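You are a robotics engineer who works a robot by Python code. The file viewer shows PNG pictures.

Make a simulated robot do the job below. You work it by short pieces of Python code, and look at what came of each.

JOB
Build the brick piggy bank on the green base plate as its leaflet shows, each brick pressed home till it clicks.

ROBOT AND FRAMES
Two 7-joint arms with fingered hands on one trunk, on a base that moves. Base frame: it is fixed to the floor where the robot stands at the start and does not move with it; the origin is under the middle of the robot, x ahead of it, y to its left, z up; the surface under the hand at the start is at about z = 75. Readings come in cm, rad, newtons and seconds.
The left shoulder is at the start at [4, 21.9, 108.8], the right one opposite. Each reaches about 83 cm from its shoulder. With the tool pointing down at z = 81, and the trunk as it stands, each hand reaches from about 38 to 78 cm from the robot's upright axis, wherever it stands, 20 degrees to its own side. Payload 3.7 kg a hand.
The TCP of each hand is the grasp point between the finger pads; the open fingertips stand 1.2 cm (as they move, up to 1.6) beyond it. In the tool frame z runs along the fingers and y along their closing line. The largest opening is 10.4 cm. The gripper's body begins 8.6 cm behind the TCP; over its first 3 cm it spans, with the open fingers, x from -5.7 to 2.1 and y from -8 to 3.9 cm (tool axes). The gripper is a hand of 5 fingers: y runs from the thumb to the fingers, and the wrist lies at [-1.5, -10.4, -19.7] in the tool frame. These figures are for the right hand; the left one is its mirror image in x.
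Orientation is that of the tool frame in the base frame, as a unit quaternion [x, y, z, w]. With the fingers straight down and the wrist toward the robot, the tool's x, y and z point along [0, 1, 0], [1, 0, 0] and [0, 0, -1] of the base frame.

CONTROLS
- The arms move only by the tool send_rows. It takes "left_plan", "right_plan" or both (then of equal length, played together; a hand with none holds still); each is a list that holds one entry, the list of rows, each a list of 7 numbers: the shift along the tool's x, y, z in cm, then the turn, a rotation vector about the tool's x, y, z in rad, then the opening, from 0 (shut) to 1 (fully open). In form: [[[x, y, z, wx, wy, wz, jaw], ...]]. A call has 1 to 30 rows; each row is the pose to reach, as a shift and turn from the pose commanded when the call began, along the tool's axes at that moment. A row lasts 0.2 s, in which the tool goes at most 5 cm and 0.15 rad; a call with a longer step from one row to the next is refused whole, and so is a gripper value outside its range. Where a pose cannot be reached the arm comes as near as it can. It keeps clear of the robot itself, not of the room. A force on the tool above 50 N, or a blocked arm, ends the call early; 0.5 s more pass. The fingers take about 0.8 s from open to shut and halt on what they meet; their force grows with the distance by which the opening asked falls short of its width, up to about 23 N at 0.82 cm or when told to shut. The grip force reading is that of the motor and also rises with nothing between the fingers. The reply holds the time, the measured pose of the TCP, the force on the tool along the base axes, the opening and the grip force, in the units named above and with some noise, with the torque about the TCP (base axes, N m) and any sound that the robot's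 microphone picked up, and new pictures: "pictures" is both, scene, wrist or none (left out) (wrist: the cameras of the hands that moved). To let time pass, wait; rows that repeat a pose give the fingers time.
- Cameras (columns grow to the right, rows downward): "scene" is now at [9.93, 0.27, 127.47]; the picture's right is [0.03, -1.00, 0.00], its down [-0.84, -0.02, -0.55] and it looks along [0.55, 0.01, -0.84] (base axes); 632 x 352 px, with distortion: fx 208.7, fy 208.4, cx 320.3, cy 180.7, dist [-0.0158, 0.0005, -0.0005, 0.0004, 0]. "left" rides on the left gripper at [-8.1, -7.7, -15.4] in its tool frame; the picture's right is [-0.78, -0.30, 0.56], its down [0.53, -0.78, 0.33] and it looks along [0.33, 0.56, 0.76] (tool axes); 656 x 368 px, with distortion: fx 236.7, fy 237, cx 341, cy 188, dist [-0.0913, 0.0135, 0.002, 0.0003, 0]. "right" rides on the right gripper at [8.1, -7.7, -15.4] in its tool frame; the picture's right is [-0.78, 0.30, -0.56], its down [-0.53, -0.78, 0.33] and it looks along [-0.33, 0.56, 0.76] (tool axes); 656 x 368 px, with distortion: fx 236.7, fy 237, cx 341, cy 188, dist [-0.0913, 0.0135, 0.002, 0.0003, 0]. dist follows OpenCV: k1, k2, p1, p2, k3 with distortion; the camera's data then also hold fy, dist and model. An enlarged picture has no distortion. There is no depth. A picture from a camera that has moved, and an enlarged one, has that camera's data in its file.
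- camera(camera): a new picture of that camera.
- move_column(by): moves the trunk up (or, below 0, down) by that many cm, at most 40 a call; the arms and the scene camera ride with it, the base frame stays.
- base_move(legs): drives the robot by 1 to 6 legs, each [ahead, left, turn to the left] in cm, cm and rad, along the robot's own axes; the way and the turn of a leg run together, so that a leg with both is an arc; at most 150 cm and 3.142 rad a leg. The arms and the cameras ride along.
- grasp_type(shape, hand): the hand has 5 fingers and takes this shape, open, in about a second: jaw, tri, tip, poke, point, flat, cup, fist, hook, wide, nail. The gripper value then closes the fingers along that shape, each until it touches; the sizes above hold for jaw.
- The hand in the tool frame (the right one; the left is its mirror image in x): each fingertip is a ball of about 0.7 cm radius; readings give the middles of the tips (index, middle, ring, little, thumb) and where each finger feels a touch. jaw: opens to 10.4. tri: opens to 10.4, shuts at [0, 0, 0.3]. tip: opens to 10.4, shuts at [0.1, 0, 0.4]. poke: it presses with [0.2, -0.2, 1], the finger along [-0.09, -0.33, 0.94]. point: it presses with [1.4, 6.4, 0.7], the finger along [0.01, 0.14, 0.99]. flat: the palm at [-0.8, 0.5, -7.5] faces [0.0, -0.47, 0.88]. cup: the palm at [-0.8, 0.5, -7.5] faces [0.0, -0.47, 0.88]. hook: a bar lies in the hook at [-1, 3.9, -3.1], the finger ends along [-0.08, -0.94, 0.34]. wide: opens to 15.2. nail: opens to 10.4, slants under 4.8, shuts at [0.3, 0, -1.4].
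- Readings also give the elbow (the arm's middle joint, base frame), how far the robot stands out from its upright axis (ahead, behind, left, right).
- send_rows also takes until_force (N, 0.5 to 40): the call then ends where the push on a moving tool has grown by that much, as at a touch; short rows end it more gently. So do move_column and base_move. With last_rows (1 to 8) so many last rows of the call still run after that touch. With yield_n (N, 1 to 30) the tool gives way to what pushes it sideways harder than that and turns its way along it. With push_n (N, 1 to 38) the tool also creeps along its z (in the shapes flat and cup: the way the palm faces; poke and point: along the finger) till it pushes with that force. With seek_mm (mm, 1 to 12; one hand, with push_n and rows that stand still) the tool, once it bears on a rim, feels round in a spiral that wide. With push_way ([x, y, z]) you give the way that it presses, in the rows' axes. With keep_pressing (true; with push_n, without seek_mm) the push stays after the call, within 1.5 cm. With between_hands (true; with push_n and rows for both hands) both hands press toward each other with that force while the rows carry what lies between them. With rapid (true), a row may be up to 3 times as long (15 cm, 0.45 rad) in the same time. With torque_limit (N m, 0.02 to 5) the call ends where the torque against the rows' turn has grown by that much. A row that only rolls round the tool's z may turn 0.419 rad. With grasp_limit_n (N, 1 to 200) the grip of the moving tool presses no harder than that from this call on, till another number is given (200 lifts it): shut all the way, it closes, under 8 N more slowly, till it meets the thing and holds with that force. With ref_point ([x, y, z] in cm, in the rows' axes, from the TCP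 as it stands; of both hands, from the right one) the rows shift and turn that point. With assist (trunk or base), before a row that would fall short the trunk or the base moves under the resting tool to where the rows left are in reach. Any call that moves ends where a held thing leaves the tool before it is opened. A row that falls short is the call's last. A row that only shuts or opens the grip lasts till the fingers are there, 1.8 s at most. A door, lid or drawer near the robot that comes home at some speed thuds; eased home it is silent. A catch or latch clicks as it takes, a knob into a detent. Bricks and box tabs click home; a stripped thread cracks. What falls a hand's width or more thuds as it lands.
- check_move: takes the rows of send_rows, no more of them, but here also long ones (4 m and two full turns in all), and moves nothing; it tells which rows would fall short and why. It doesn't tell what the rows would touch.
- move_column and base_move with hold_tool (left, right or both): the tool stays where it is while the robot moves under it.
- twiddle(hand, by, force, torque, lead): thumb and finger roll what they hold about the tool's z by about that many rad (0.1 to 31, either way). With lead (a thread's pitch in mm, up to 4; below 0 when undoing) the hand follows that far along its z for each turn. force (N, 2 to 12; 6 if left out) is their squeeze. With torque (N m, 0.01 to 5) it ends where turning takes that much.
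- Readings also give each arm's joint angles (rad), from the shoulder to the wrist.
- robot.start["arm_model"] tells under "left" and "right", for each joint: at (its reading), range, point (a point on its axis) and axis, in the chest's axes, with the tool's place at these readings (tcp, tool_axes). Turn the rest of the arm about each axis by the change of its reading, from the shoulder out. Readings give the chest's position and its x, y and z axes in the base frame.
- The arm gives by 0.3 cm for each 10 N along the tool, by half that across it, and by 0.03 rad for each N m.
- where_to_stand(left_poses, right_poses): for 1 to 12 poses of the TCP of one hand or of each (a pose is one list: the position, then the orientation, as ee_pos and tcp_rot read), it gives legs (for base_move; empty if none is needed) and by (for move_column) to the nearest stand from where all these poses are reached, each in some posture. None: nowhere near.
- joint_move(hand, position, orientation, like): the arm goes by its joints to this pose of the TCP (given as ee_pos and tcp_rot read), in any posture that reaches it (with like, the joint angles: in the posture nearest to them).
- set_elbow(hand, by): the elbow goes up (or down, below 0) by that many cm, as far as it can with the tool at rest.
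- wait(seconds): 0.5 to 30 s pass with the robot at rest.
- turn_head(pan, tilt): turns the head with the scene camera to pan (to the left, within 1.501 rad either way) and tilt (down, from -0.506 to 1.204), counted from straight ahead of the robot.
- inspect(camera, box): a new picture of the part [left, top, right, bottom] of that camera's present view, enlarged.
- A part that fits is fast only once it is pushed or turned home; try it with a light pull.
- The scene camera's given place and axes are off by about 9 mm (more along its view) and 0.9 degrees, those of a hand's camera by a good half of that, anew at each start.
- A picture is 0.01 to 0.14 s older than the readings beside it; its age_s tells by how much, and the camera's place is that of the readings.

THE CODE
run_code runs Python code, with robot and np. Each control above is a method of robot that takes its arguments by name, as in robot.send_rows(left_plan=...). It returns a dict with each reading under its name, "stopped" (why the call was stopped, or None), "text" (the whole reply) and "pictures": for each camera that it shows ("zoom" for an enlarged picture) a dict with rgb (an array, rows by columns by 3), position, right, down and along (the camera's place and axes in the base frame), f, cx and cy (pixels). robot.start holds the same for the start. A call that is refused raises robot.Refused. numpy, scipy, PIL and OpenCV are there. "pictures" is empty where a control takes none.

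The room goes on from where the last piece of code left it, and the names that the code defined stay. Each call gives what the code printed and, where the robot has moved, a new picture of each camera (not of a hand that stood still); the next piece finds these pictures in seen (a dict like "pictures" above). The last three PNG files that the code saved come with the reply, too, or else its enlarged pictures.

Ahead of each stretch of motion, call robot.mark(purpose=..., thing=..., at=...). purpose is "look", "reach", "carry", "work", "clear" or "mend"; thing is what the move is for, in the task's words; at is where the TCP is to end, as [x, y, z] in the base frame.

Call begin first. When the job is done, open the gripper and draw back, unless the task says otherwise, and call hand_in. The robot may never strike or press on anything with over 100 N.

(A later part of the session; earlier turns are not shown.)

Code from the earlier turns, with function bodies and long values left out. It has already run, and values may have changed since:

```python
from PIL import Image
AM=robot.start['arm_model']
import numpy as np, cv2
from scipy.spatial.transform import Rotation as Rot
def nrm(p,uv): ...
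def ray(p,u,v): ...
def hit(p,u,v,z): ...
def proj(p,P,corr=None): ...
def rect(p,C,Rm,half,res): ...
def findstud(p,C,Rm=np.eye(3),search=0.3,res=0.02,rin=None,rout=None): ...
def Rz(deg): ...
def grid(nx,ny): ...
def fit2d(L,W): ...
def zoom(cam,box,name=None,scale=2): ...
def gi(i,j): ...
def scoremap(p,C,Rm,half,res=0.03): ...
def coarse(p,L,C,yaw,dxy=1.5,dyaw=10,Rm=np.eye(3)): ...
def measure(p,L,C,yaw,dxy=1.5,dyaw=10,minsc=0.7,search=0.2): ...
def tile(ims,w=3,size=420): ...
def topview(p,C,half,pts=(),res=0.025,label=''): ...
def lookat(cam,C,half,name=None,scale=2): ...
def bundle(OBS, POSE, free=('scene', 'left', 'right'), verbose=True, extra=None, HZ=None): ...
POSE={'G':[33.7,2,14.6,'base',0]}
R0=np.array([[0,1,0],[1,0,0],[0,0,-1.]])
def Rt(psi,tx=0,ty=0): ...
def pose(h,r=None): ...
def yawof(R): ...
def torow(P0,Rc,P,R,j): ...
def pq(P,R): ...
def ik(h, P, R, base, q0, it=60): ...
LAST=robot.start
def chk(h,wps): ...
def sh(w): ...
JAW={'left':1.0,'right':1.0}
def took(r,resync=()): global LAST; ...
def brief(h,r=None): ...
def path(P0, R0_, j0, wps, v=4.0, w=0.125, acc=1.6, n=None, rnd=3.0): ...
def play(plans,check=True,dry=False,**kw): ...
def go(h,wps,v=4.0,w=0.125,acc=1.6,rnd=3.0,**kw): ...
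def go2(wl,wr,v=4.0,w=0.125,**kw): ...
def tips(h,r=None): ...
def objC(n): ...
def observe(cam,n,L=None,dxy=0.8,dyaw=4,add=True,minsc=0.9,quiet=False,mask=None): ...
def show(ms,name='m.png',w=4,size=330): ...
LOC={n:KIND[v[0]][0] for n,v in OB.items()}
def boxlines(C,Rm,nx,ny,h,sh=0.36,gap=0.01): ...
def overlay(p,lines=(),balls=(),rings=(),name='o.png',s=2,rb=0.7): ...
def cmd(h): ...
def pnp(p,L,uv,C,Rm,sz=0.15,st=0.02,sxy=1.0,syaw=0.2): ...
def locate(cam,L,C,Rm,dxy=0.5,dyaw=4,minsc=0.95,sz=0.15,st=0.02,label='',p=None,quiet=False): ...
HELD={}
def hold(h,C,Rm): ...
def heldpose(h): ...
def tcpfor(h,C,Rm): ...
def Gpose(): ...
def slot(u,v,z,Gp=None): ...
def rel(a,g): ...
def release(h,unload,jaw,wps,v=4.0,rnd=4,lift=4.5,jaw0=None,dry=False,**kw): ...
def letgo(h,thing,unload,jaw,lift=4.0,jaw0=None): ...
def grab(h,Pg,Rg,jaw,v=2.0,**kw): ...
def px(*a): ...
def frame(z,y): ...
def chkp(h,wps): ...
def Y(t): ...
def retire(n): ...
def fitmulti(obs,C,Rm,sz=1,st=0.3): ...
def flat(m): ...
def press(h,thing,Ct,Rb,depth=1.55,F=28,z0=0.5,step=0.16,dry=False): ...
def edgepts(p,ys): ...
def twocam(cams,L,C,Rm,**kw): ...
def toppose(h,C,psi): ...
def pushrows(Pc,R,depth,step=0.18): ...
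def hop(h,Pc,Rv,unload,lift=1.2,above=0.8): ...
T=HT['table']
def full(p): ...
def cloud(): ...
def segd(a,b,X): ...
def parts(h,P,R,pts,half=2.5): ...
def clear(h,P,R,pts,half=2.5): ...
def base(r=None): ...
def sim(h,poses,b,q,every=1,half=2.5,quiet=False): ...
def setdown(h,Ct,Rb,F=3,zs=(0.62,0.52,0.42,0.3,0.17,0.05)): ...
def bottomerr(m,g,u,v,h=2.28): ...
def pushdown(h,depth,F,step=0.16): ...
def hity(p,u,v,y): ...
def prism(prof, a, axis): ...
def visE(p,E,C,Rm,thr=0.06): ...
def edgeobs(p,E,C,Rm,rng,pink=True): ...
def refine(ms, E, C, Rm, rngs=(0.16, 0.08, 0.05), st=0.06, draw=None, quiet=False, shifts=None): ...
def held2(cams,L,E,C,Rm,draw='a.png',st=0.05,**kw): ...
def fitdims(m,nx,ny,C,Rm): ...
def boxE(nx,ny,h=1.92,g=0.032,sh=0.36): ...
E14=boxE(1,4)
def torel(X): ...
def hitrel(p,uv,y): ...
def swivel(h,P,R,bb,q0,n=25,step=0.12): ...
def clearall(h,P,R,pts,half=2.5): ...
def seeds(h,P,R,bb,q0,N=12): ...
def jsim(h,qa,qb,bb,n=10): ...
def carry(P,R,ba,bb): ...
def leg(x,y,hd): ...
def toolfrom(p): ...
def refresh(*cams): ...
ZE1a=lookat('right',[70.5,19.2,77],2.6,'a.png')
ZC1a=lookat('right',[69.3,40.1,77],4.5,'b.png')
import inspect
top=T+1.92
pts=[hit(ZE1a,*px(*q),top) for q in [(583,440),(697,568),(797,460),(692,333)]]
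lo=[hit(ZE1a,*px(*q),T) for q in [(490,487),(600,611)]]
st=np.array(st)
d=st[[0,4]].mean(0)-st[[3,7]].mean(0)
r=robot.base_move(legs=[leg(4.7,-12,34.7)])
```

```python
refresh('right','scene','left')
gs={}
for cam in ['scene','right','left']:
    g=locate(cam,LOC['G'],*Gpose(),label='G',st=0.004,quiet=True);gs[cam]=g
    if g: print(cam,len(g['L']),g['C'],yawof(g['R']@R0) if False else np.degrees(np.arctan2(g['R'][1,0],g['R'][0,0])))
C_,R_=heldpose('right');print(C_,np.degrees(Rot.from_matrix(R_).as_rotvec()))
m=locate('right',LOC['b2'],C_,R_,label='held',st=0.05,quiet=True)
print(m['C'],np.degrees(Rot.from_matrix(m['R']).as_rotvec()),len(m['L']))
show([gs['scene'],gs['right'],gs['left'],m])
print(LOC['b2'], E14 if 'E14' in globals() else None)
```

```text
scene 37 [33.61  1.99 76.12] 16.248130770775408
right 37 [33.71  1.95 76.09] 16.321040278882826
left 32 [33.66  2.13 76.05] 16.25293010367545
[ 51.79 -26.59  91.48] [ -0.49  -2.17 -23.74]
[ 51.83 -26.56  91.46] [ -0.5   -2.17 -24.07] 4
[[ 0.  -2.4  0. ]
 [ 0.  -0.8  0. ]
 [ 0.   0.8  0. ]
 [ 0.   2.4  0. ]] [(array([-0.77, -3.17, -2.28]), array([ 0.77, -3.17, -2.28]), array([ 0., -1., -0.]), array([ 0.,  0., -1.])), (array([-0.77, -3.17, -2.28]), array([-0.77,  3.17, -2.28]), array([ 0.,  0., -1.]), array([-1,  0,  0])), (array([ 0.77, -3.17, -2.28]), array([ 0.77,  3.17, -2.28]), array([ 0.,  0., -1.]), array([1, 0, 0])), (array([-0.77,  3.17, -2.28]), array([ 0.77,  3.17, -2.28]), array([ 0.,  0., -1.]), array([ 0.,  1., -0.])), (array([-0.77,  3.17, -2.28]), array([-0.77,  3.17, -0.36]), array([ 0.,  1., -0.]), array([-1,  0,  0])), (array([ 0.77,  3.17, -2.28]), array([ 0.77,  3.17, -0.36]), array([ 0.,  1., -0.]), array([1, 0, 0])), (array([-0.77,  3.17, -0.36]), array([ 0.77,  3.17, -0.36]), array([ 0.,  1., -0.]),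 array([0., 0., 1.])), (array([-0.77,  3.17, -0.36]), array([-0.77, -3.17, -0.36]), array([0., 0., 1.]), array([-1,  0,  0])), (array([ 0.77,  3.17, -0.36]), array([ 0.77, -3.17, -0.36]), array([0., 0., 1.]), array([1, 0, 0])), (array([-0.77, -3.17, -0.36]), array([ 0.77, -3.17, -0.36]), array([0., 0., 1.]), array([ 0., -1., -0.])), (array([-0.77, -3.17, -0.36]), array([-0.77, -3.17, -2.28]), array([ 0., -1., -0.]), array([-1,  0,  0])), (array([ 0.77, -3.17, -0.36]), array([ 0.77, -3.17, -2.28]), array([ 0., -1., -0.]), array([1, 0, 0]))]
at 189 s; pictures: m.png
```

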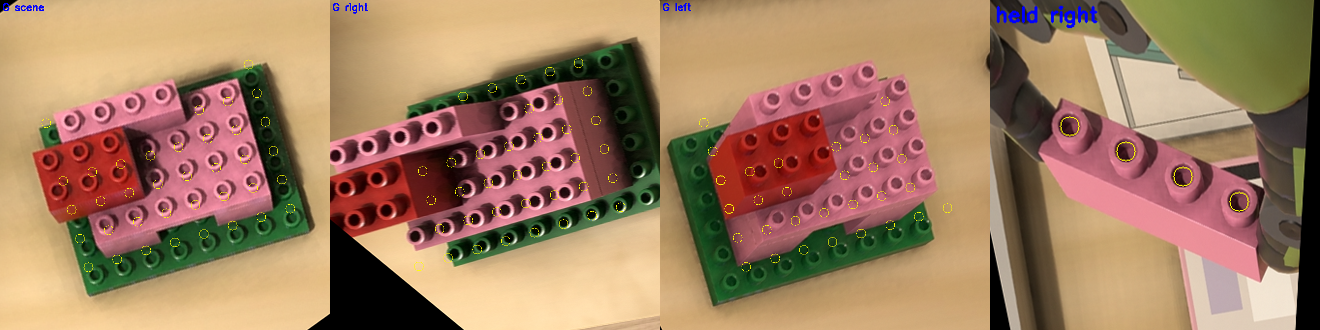

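```python
LG=np.array(LOC['G']);print(np.unique(np.round(LG[:,2],2),return_counts=True))
keep=~((np.abs(LG[:,2]-2.56)<.1)&(LG[:,0]>2)&(LG[:,1]>-1.6))
LOC['G']=np.r_[LG[keep],[[2.4,v,4.48] for v in(-.8,.8,2.4,4.0)]]
print(len(LOC['G']))
POSE['G'][:3]=[33.68,2.0,16.28]
hold('right',m['C'],m['R']);print(HELD['right'])
print(LAST['right_fingertips'])
P,R=pose('right');print([np.round(R.T@(np.array(t)-P),2) for t in LAST['right_fingertips']] if np.abs(LAST['right_fingertips']).max()>20 else '')
Ct,Rb=slot(-2.4,1.6,4.48)
Ph,Rh=tcpfor('right',Ct+Rb@[-0.3,0,0.85],Rb);print(Ph,Rh)
wp=[(np.array([40,-9,88]),Rt(88)),(Ph+[0.3,-1.0,3.0],Rh),(Ph,Rh)]
print(chkp('right',wp))
print(LAST['right_joint angles'],LAST['right_elbow'])
o=sim('right',[(a,b) for a,b,c in path(P,R,0,[(a,b,0) for a,b in wp],v=4)],base(),np.array(LAST['right_joint angles']),every=2)
```

```text
(array([0.  , 2.56, 4.48]), array([24, 20,  6]))
50
(array([-0.03, -0.29, -0.42]), array([[-1.  ,  0.  ,  0.03],
       [ 0.  ,  1.  ,  0.  ],
       [-0.03,  0.  , -1.  ]]))
[[0.06, 3.26, 0.43], [-0.8, -0.2, -5.98], [-2.51, -0.47, -6.48], [-3.73, -0.49, -7.1], [-0.02, -3.87, 0.3]]

[30.52  3.05 80.97] [[-0.96 -0.28 -0.03]
 [-0.28  0.96 -0.01]
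 [ 0.03  0.   -1.  ]]
every row is in reach /4
[1.761, 1.963, -1.881, 2.251, 1.611, -0.883, -0.311] [29.43, -58.47, 113.11]
1 [ 49.9 -23.3  90.5] 70 [ 1.75  1.89 -1.92  2.32  1.54 -0.84 -0.22] 0.0 elb [ 31. -58. 113.] (np.float64(12.0), 'fing', 'mic')
3 [ 45.4 -16.8  89.4] 78 [ 1.72  1.69 -2.    2.43  1.34 -0.76  0.02] 0.0 elb [ 37. -55. 114.] (np.float64(8.7), 'fing', 'mic')
5 [ 40.9 -10.3  88.2] 86 [ 1.69  1.38 -2.05  2.48  1.09 -0.71  0.33] 0.0 elb [ 44. -49. 115.] (np.float64(9.6), 'fing', 'model')
7 [36.  -4.2 86.3] 96 [ 1.59  1.05 -2.03  2.44  0.91 -0.69  0.56] 0.0 elb [ 50. -40. 115.] (np.float64(4.8), 'fing', 'model')
9 [31.3  1.5 83.9] 105 [ 1.5   0.75 -1.99  2.32  0.85 -0.69  0.62] 0.0 elb [ 52. -31. 113.] (np.float64(2.6), 'fing', 'model')
11 [30.5  3.1 81. ] 106 [ 1.41  0.67 -1.99  2.24  0.78 -0.67  0.64] 0.0 elb [ 52. -29. 110.] (np.float64(-0.5), 'fing', 'model')
at 189 s; pictures: scene
```

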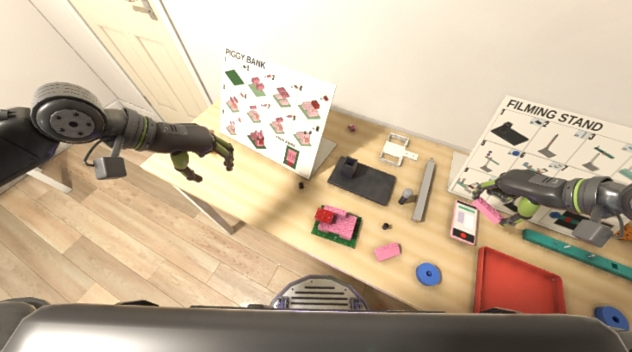

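```python
wp=[(np.array([39.5,-8.5,88]),Rt(88),0.0),(Ph+Rb@[-0.35,-0.5,3.0],Rh,0.0),(Ph,Rh,0.0)]
r=go('right',wp,v=4.0,rnd=1.8)
refresh('right','scene','left')
C_,R_=heldpose('right')
out=held2(['right','left','scene'],LOC['b2'],E14,C_,R_)
print(type(out),len(out))
```

```text
t 192.1 right [30.43  3.18 80.96] yaw 106.3 z-axis [-0.03 -0.01 -1.  ] F [1.3, -0.3, -1.2] T [0.0, -0.01, 0.0] w 5.68 grip 18.3 stop None {'right_touch': [[0.02, 2.89, 0.38], None, None, None, [0.04, -3.4, 0.34]], "right joints allow a turn about the tool's z of": [1.396, -0.349]}
right 4 22 G [33.71  1.97 75.96] 16.28; left 2 18 G [33.41  1.98 76.  ] 16.09; scene 4 18 G [33.58  2.   76.17] 16.18;   edges [118, 103, 102] median res 0.99 moved [ 0.01 -0.01  0.  ] [-0.3 -0.1 -0.2]
rel [-2.66  1.79  5.25] [-0.64 -0.12 -0.12]
<class 'tuple'> 2
at 192 s; pictures: scene, right, a.png
```

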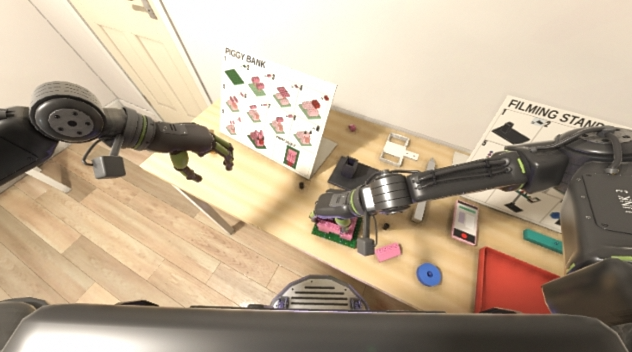

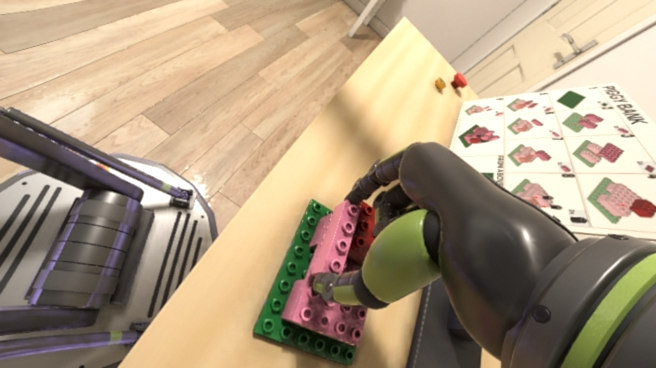

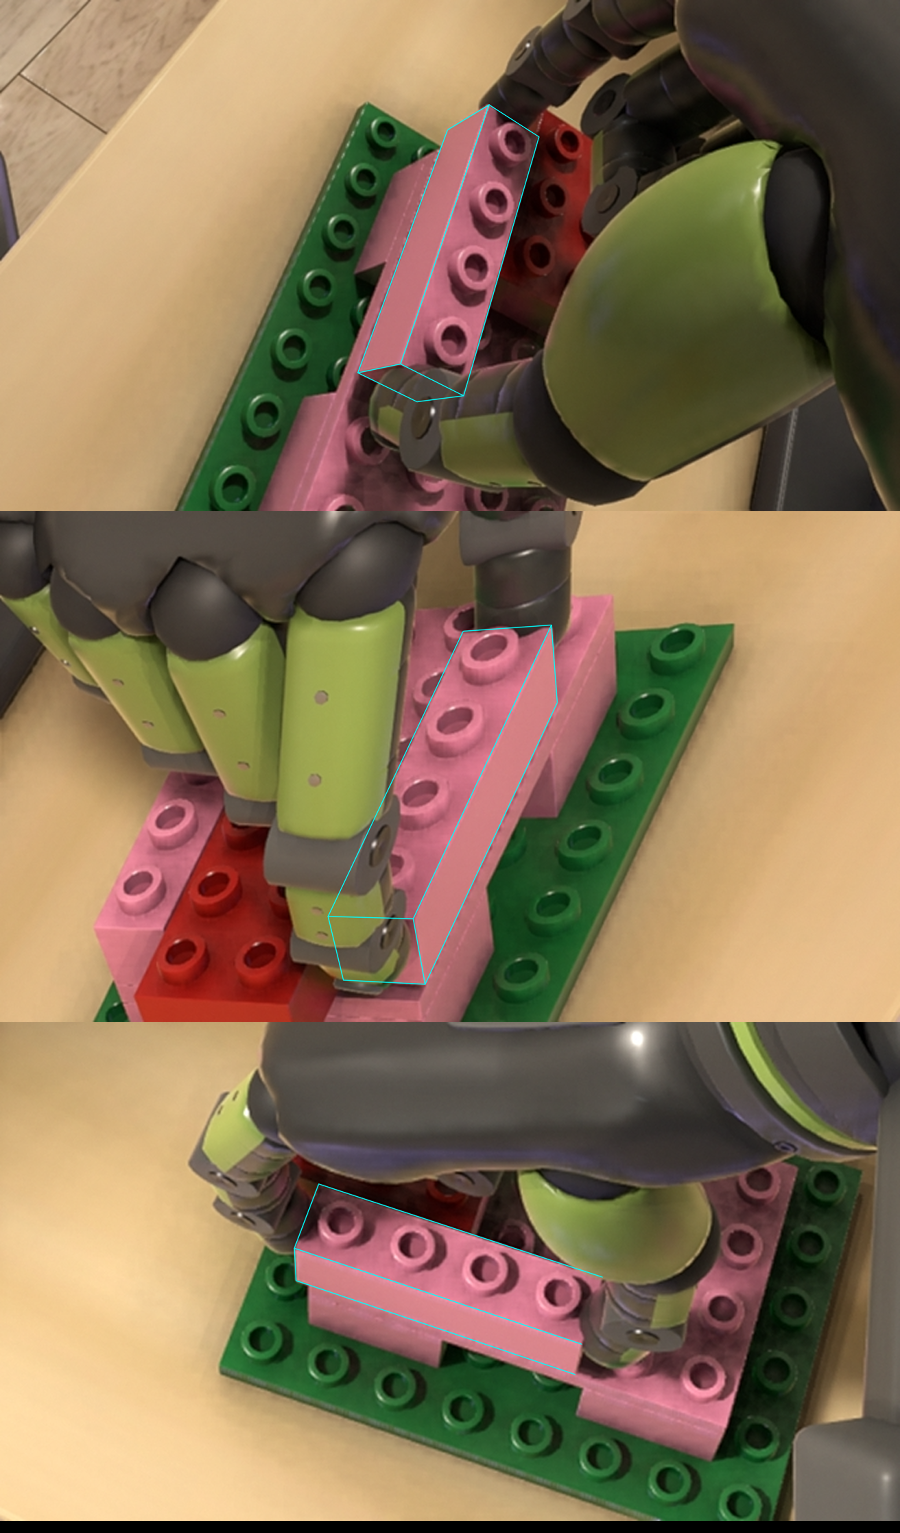

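```python
m,g=out
print(m['C'],g['C'])
hold('right',m['C'],m['R'])
Ct,Rb=slot(-2.42,1.6,4.48,Gp=flat(g));print(Ct,tcpfor('right',Ct,Rb)[0],pose('right')[0])
r=setdown('right',Ct,Rb)
refresh('right','scene','left')
C_,R_=heldpose('right')
m,g=held2(['right','left','scene'],LOC['b2'],E14,C_,R_);bottomerr(m,g,-2.4,1.6)
```

```text
[30.67  2.96 81.21] [33.71  1.97 75.96]
[30.94  2.83 80.44] [30.78  3.09 80.03] [30.51  3.21 80.8 ]
t 193.9 right [30.81  3.   80.5 ] yaw 106.1 z-axis [-0.03  0.01 -1.  ] F [-0.2, -0.7, 0.9] T [-0.03, -0.02, 0.01] w 5.67 grip 17.8 stop stopped in row 6 (right hand): the force on the tool changed by as much as was asked; the commanded pose now lies on the row's line, as far along as the tool got {'right_touch': [[0.07, 2.92, 0.37], None, None, None, [-0.05, -3.38, 0.3]], "right joints allow a turn about the tool's z of": [1.396, -0.349], 'stopped in row 6 (right hand)': "the force on the tool changed by as much as was asked; the commanded pose now lies on the row's line, as far along as the tool got"}
right 4 21 G [33.88  1.97 76.05] 16.25; left 2 18 G [33.44  1.99 76.01] 16.13; scene 4 16 G [33.61  2.   76.15] 16.20;   edges [122, 105, 99] median res 1.34 moved [ 0.01 -0.   -0.  ] [-0.2 -0.1 -0.1]
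rel [-2.42  1.57  4.79] [ 0.33 -0.36 -0.29]
  bottom error [-0.   -0.02]
at 194 s; pictures: scene, right, a.png
```

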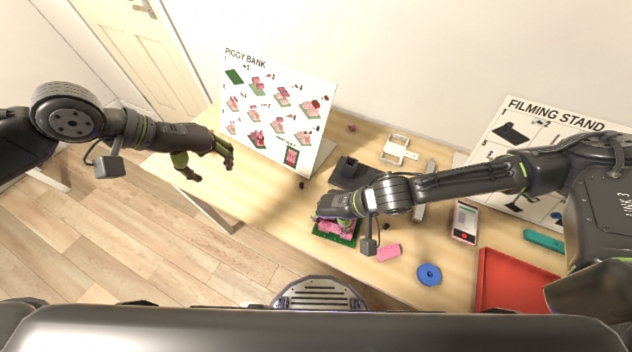

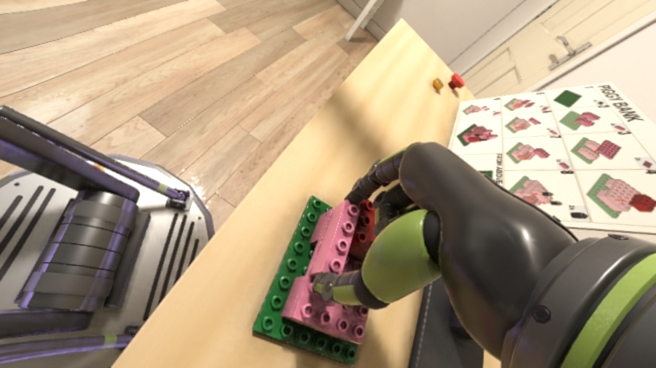

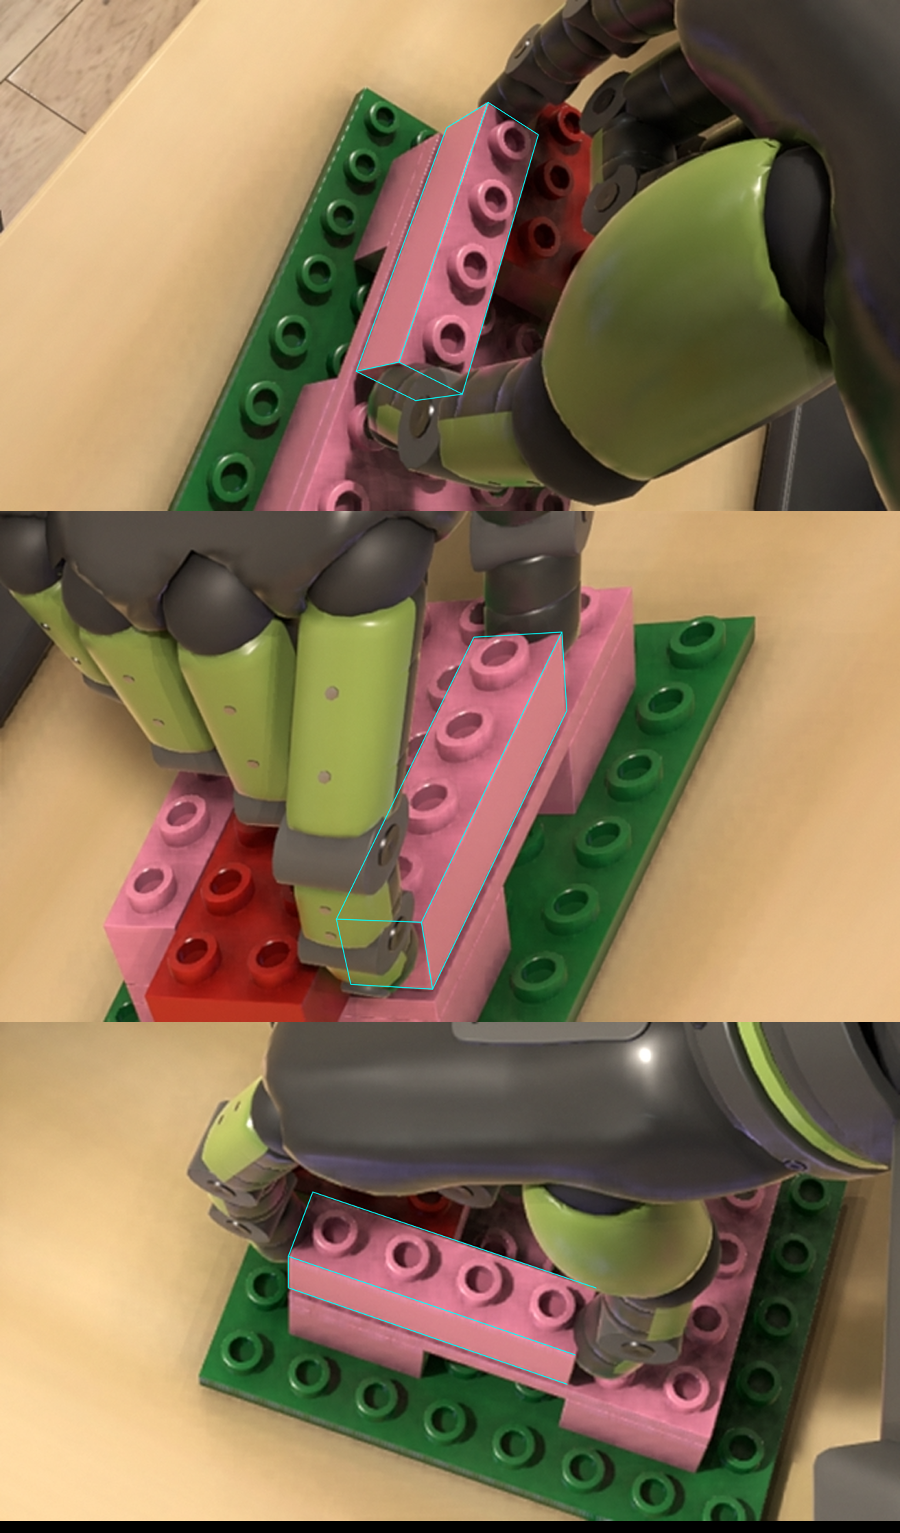

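```python
robot.mark(purpose='work',thing='pink 1x4 brick',at=[float(v) for v in pose('right')[0]-[0,0,0.36]])
r=pushdown('right',1.7,22)
print([l for l in r['text'].split('\n') if 'heard' in l or 'sound' in l])
refresh('right','scene','left')
C_,R_=heldpose('right')
m,g=held2(['right','left','scene'],LOC['b2'],E14,C_,R_);bottomerr(m,g,-2.4,1.6)
```

```text
t 196.7 right [30.9   3.21 79.95] yaw 106.2 z-axis [-0.03  0.01 -1.  ] F [1.2, 0.2, 3.9] T [0.0, 0.02, 0.03] w 5.62 grip 18.1 stop stopped in row 10 (right hand): the force on the tool changed by as much as was asked; the commanded pose now lies on the row's line, as far along as the tool got {'right_touch': [[0.03, 2.78, 0.45], None, None, None, [-0.03, -3.46, 0.34]], "right joints allow a turn about the tool's z of": [1.396, -0.349], 'heard': 'click', 'stopped in row 10 (right hand)': "the force on the tool changed by as much as was asked; the commanded pose now lies on the row's line, as far along as the tool got"}
['heard: click']
right 4 20 G [33.83  1.95 76.02] 16.55; left 3 18 G [33.48  2.04 76.01] 16.27; scene 4 15 G [33.66  2.06 76.16] 16.43;   edges [115, 101, 105] median res 0.93 moved [-0.02 -0.08  0.09] [-1.3  1.9 -0.4]
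rel [-2.37  1.58  4.45] [-0.04  1.75 -0.2 ]
  bottom error [-0.04 -0.02]
at 197 s; pictures: scene, right, a.png
```

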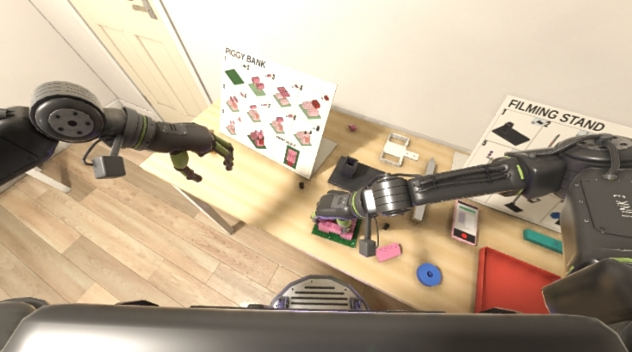

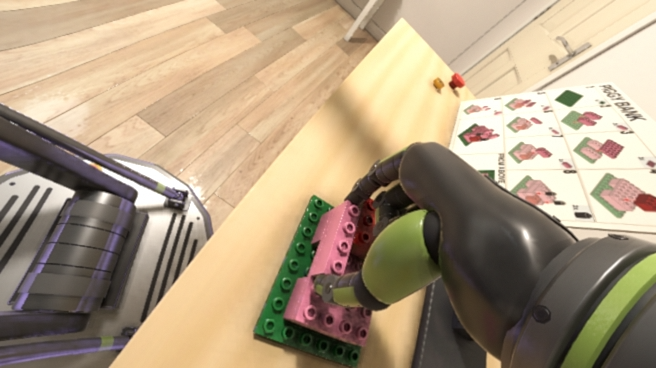

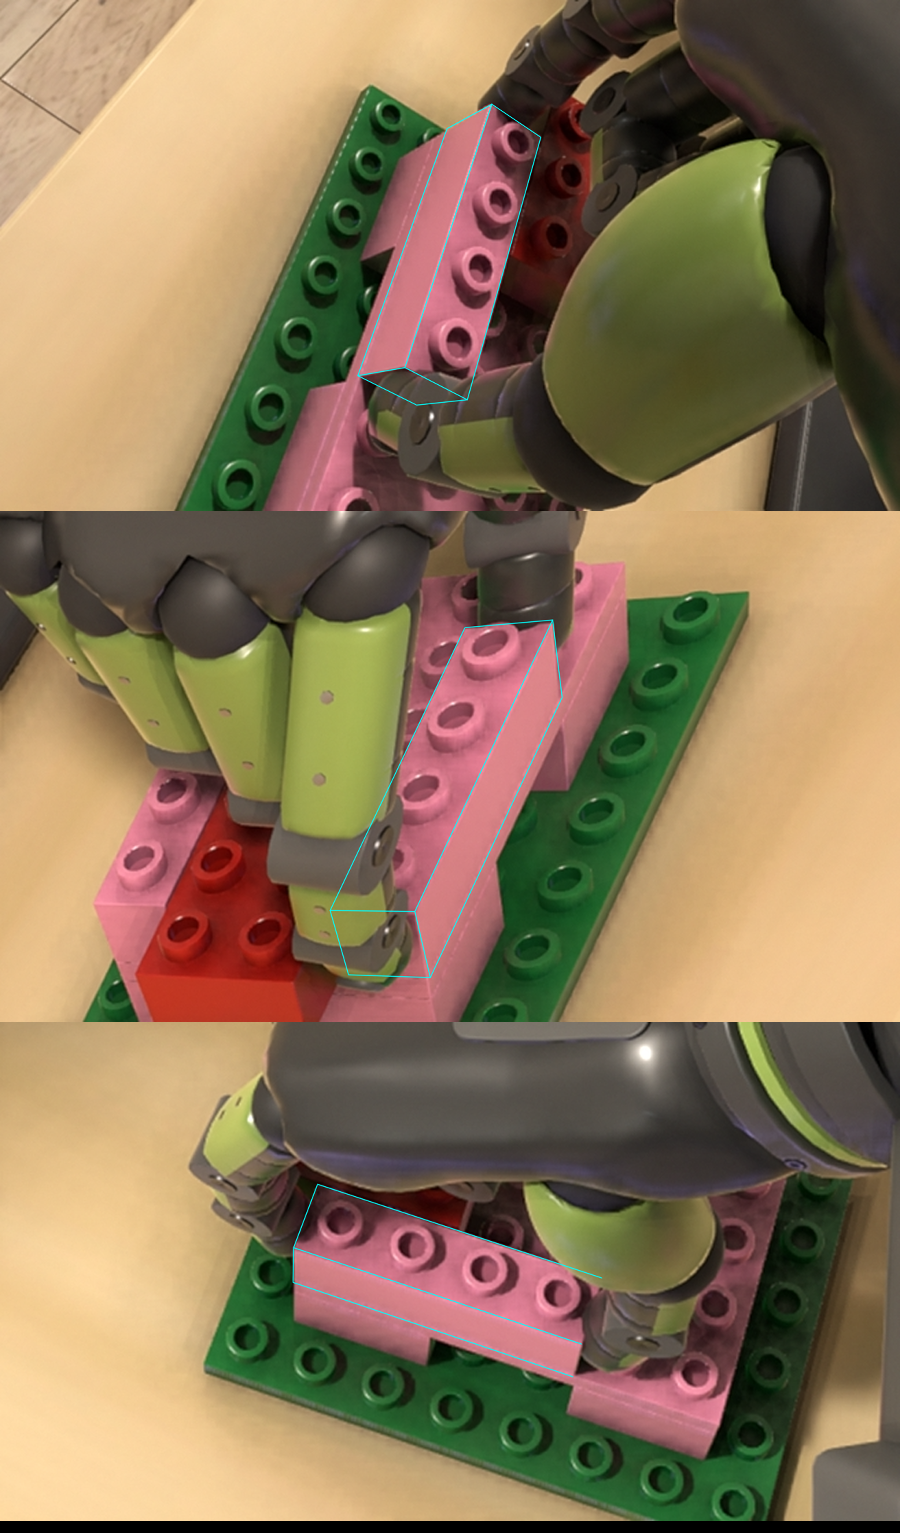

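```python
POSE['G'][:3]=[33.72,2.0,16.5]
LG=np.array(LOC['G']);keep=~((np.abs(LG[:,2]-2.56)<.1)&(LG[:,0]<-2)&(LG[:,1]>-1.6))
LOC['G']=np.r_[LG[keep],[[-2.4,v,4.48] for v in(-.8,.8,2.4,4.0)]]
print(LOC['S'])
for cam in ['scene','left']:
    s_=locate(cam,LOC['S'],objC('S'),Rz(POSE['S'][2]),label='S',st=0.004,quiet=True)
    if s_:print(cam,s_['C'],np.degrees(np.arctan2(s_['R'][1,0],s_['R'][0,0])),len(s_['L']))
ZS=lookat('scene',[35.3,-13.3,77],4.2,'b.png')
b=base();qL=np.array(LAST['left_joint angles']);print(qL,b)
PgS=np.array([35.62,-12.77,T+1.0+0.36])+Rz(-36.7)@[0,-0.65,0]
Pp=slot(0,-3.05,4.48)[0]+[0,0,-2.28+1.36]
print(PgS,Pp)
print(chkp('left',[(PgS+[0,0,8],Rt(-36.7)),(PgS,Rt(-36.7))]))
print(chkp('left',[(PgS+[0,0,8],Rt(-36.7)),(PgS,Rt(-36.7)),(PgS+[0,0,7],Rt(-20)),(Pp+[0,0,3],Rt(16.5)),(Pp-[0,0,1.5],Rt(16.5))]))
print(robot.where_to_stand(left_poses=[pq(PgS,Rt(-36.7)),pq(Pp,Rt(16.5))])['text'][:400])
```

```text
[[-2.4  0.   0. ]
 [-0.8  0.   0. ]
 [ 0.8  0.   0. ]
 [ 2.4  0.   0. ]]
scene [ 35.6  -12.78  77.33] -36.72653451534908 4
left [ 35.34 -12.77  77.31] -36.82176946959776 4
[ 1.06  1.44 -1.01  2.25  1.68 -1.03 -0.18] (4.77, -11.76, np.float64(34.57049369712076), 115.15)
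[ 35.23 -13.29  76.42] [34.59 -0.92 79.62]
left hand would fall short: row 3, 4, 5 (row 3: the arm would meet the other arm; short by 3.2 cm and 0.017 rad; the last pose is in reach with the trunk moved by 5.0 cm; with assist the robot looks for a place from which the rows /5
left hand would fall short: row 3, 4, 5, 6, 7, 8 (row 3: the arm would meet the other arm; short by 1.3 cm and 0.0 rad; another posture of the arm reaches the last pose; with assist the robot looks for a place from which the rows  /8
legs: [[0.0, -7.5, 0.0]]
by: 0.0
at 197 s; pictures: scene, b.png
```

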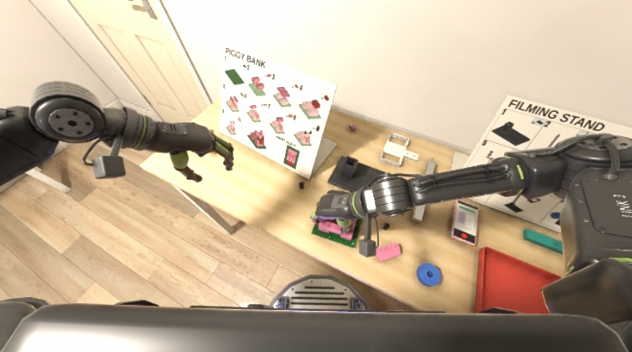

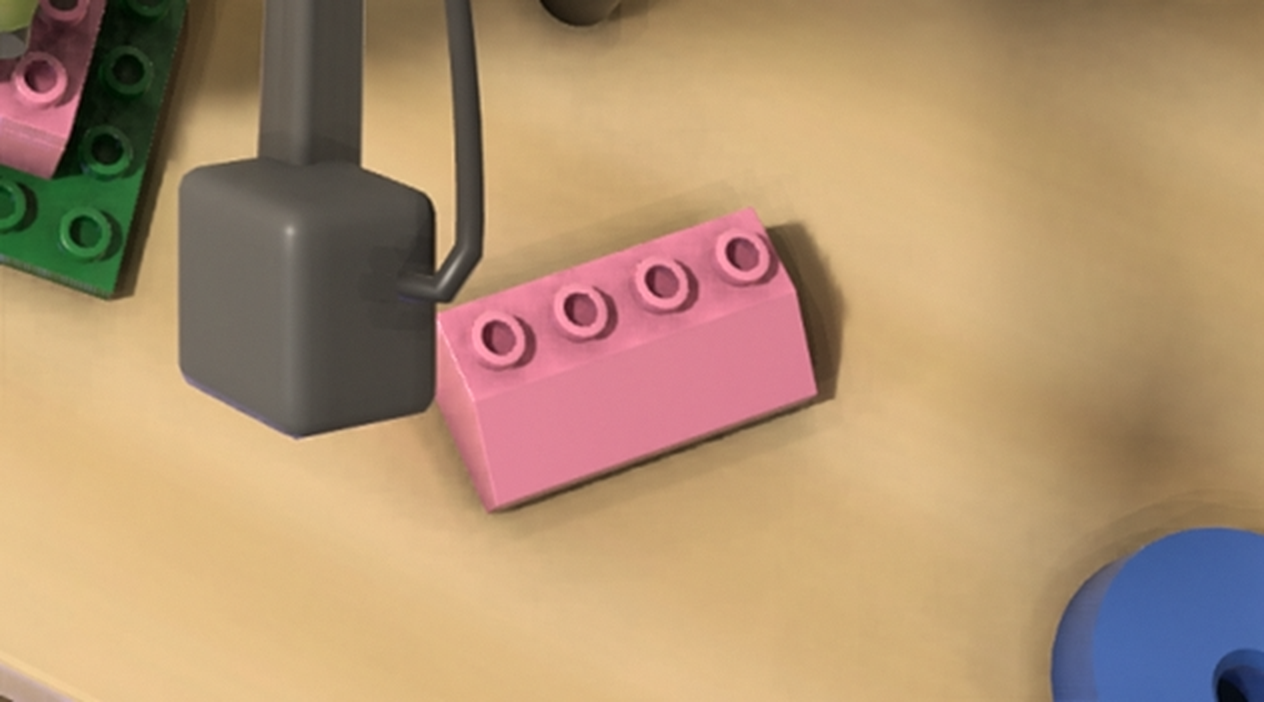

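```python
print(LAST['left_fingertips'],LAST['left_shape'],LAST['left_width'])
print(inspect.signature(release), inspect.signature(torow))
def both(pl,pr):
    n=max(len(pl),len(pr));return {'left':pl+[pl[-1]]*(n-len(pl)),'right':pr+[pr[-1]]*(n-len(pr))}
def chk2(plans):
    r=robot.check_move(**{h+'_plan':[[torow(*pose(h),*x) for x in p]] for h,p in plans.items()});return r['text'].split('\n')[0][:400]
PR,RR=pose('right');PL,RL=pose('left')
park=(np.array([52,-26.,91]),Rt(70))
pr=path(PR,RR,0.7,[(PR+[0,0,4],RR,0.7),(np.array([40,-9,89]),Rt(88),0.7),(*park,0.7)],v=4.5)
PgS=np.array([35.6,-12.78,T+1.0+0.36])+Rz(-36.7)@[0,-0.45,0]
pl=[(PL,RL,0.5)]*4+path(PL,RL,0.5,[(np.array([27,5,92]),Rt(-30),0.7),(PgS+[0,0,7],Rt(-36.7),0.8),(PgS,Rt(-36.7),0.8)],v=4.5)
print(len(pl),len(pr));print(chk2(both(pl,pr)))
o=sim('left',[(a,b_) for a,b_,c in pl],base(),qL,every=3)
```

```text
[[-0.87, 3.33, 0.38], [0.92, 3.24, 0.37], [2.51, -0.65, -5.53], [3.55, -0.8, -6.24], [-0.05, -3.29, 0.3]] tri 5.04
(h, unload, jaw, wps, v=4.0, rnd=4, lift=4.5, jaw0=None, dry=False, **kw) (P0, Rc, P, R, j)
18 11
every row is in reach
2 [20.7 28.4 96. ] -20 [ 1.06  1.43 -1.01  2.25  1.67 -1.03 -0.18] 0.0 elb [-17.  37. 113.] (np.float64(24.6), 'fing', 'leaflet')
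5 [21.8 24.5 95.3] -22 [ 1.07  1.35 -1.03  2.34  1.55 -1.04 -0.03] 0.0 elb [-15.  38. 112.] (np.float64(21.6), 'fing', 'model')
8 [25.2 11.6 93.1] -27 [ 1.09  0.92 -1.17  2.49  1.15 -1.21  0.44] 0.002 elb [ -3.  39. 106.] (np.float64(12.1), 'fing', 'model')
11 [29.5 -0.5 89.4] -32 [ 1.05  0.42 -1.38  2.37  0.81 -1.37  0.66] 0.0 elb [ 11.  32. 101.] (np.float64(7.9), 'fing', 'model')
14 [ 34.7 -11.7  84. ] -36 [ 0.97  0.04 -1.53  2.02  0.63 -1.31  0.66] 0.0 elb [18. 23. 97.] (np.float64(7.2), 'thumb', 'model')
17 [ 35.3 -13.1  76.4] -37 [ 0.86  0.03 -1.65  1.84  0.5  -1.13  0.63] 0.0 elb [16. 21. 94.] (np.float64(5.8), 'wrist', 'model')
at 197 s; pictures: scene
```

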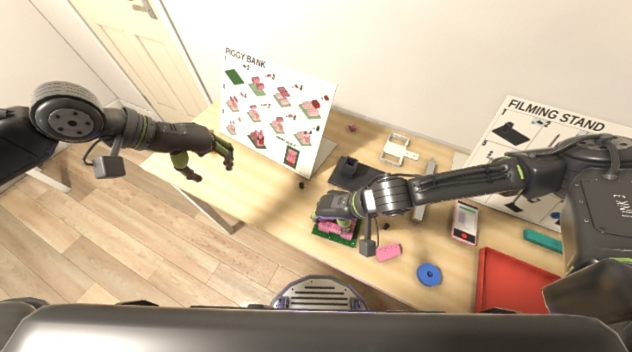

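```python
Pp=slot(0,-2.85,4.48)[0]+[0,0,-2.28+1.36]
pl2=pl[::2]+[pl[-1]]+path(PgS,Rt(-36.7),0.5,[(PgS+[0,0,6.5],Rt(-30),0.5),(Pp+[0,-1,3],Rt(16.5),0.5),(Pp+[0,0,0.5],Rt(16.5),0.5),(Pp-[0,0,1.5],Rt(16.5),0.5)],v=4.5)
pr2=pr[::2]+[pr[-1]]
print(len(pl2));print(chk2(both(pl2,pr2)))
o=sim('left',[(a,b_) for a,b_,c in pl2],base(),qL,every=2)
print(robot.start['arm_model']['left']['range'] if 'range' in robot.start['arm_model']['left'] else AM['left']['range'])
```

```text
21
every row is in reach
1 [20.7 28.4 96. ] -20 [ 1.06  1.43 -1.01  2.25  1.67 -1.03 -0.18] 0.0 elb [-17.  37. 113.] (np.float64(24.6), 'fing', 'leaflet')
3 [22.9 20.2 94.6] -24 [ 1.07  1.23 -1.06  2.41  1.42 -1.08  0.14] 0.0 elb [-12.  39. 110.] (np.float64(17.9), 'fing', 'model')
5 [27.8  3.3 91.2] -31 [ 1.09  0.57 -1.31  2.45  0.91 -1.35  0.63] 0.0 elb [  7.  35. 103.] (np.float64(9.7), 'fing', 'model')
7 [ 34.7 -11.7  84. ] -36 [ 0.98  0.04 -1.54  2.02  0.63 -1.3   0.67] 0.0 elb [18. 23. 98.] (np.float64(7.2), 'thumb', 'model')
9 [ 35.3 -13.1  76.4] -37 [ 0.87  0.03 -1.65  1.84  0.5  -1.13  0.63] 0.0 elb [16. 21. 95.] (np.float64(5.8), 'wrist', 'model')
11 [ 35.3 -13.1  80.8] -32 [ 0.9  -0.   -1.59  1.93  0.51 -1.29  0.73] 0.0 elb [17. 21. 96.] (np.float64(7.7), 'thumb', 'model')
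13 [ 35.1 -10.4  82.9] -19 [ 0.89  0.02 -1.54  2.03  0.42 -1.48  0.92] 0.0 elb [17. 21. 95.] (np.float64(6.2), 'thumb', 'model')
15 [34.9 -6.9 82.8] -5 [ 0.84  0.06 -1.52  2.08  0.32 -1.62  1.09] 0.0 elb [15. 22. 94.] (np.float64(3.5), 'thumb', 'model')
17 [34.6 -3.4 82.7] 10 [ 0.81  0.09 -1.49  2.11  0.23 -1.77  1.24] 0.0 elb [14. 22. 93.] (np.float64(1.5), 'thumb', 'model')
19 [34.5 -0.8 79.2] 16 [ 0.75  0.16 -1.52  2.07  0.15 -1.72  1.31] 0.0 elb [12. 23. 92.] (np.float64(-0.4), 'fing', 'model')
20 [34.5 -0.7 78.1] 16 [ 0.74  0.17 -1.53  2.05  0.13 -1.69  1.32] 0.0 elb [11. 23. 92.] (np.float64(-0.2), 'fing', 'model')
[[-1.15192, 2.96706], [-0.40143, 2.56563], [-2.56563, 2.56563], [0.03491, 2.51327], [-2.86234, 2.86234], [-2.00713, 2.00713], [-3.00197, 3.00197]]
at 197 s; pictures: scene
```

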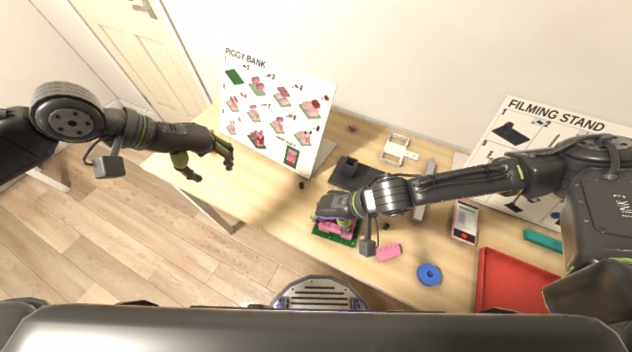

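```python
retire('G')
r=letgo('right','pink 1x4 brick',0.15,0.72,lift=3.5)
robot.mark(purpose='reach',thing='pink 2x4 slope brick',at=[float(v) for v in PgS])
PR,RR=pose('right');PL,RL=pose('left')
park=(np.array([52,-26.,91]),Rt(80))
pr=path(PR,RR,JAW['right'],[(np.array([38,-7,89]),Rt(96),0.72),(*park,0.72)],v=4.5)
pl=[(PL,RL,0.5)]*1+path(PL,RL,0.5,[(np.array([27,5,92]),Rt(-30),0.7),(PgS+[0,0,8],Rt(-36.7),0.8),(PgS+[0,0,2.8],Rt(-36.7),0.8)],v=4.3)
plans=both(pl,pr);c_=chk2(plans);print(c_)
if 'every row' in c_:
    r=play(plans)
    refresh('left','right','scene')
    ms=[]
    for cam in ['left','right','scene']:
        s_=locate(cam,LOC['S'],objC('S'),Rz(POSE['S'][2]),label='S',st=0.004,quiet=True)
        if s_:print(cam,s_['C'],np.degrees(np.arctan2(s_['R'][1,0],s_['R'][0,0])),len(s_['L']));ms.append(s_)
    show(ms)
```

```text
t 199.3 right [30.84  2.91 83.48] yaw 106.2 z-axis [-0.03  0.01 -1.  ] F [0.1, 0.3, -0.8] T [0.03, 0.0, 0.0] w 7.56 grip 0.0 stop None {"right joints allow a turn about the tool's z of": [2.094, -0.349]}
every row is in reach
t 203.4 left [ 35.21 -13.3   79.53] yaw -36.5 z-axis [-0. -0. -1.] F [0.1, 0.6, 1.4] T [-0.02, -0.02, -0.02] w 8.21 grip 0.0 stop None {"left joints allow a turn about the tool's z of": [1.92, -0.873], "right joints allow a turn about the tool's z of": [1.047, -2.967]}
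t 203.4 right [ 52.   -25.9   90.97] yaw 79.8 z-axis [ 0.  0. -1.] F [-1.0, 0.3, 0.2] T [-0.01, 0.0, 0.0] w 7.56 grip 0.0 stop None {"left joints allow a turn about the tool's z of": [1.92, -0.873], "right joints allow a turn about the tool's z of": [1.047, -2.967]}
left [ 35.55 -12.73  77.27] -36.84517385599896 4
right [ 35.71 -12.87  77.46] -35.49479422520478 2
S not found
at 203 s; pictures: scene, right, left, m.png
```

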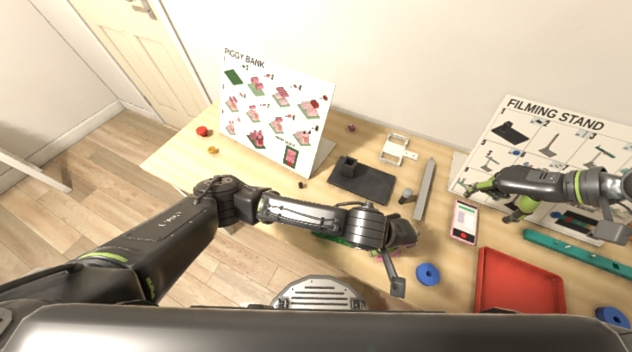

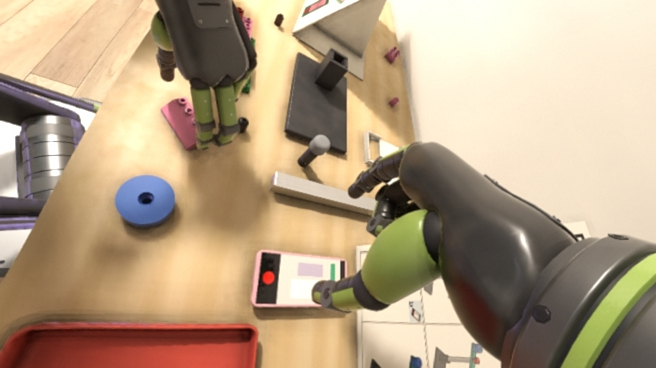

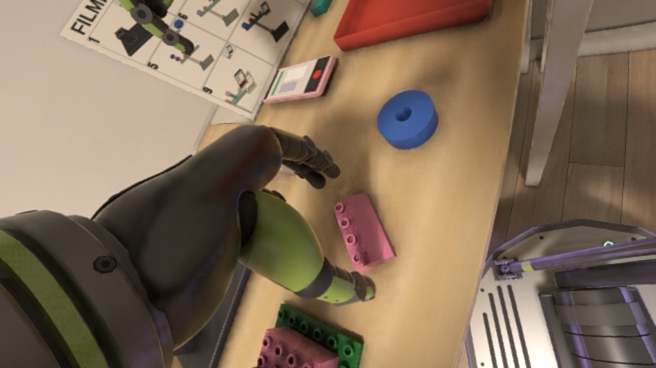

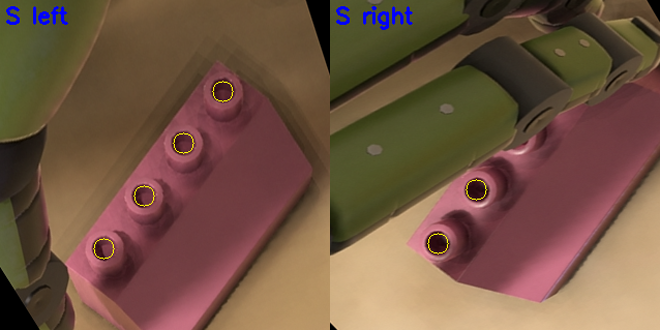

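```python
s_=ms[0];CS,RS=flat(s_);CS=np.array([CS[0],CS[1],T+2.28]);print(CS)
def slopeE(nx,lip=0.6,g=0.032):
    return prism([(-2.4+g,-2.28),(0.8-g,-2.28),(0.8-g,-0.36),(-0.8,-0.36),(-2.4+g,-2.28+lip)],nx*.8-g,0)
def drawE(p,E,C,Rm,name,s=2,col=(0,255,255)):
    im=cv2.resize(p['rgb'],None,fx=s,fy=s,interpolation=cv2.INTER_CUBIC)
    for e in E:
        uv=(proj(p,np.array([C+Rm@e[0],C+Rm@e[1]]))+.5)*s-.5
        cv2.line(im,tuple(int(x*16) for x in uv[0]),tuple(int(x*16) for x in uv[1]),col,1,cv2.LINE_AA,4)
    Image.fromarray(im).save(name)
z=lookat('left',CS+RS@[0,-.8,-0.5],3.3);drawE(z,slopeE(4,0.4),s_['C'],RS,'a.png')
z2=lookat('right',CS+RS@[0,-.8,-0.5],3.3);drawE(z2,slopeE(4,0.4),ms[1]['C'],RS,'b.png')
print(LAST['left_fingertips'])
```

```text
[ 35.55 -12.73  77.34]
[[-0.93, 4.94, 0.52], [0.82, 4.97, 0.39], [2.51, -0.65, -5.53], [3.55, -0.8, -6.24], [0.02, -4.96, 0.31]]
at 203 s; pictures: a.png, b.png
```

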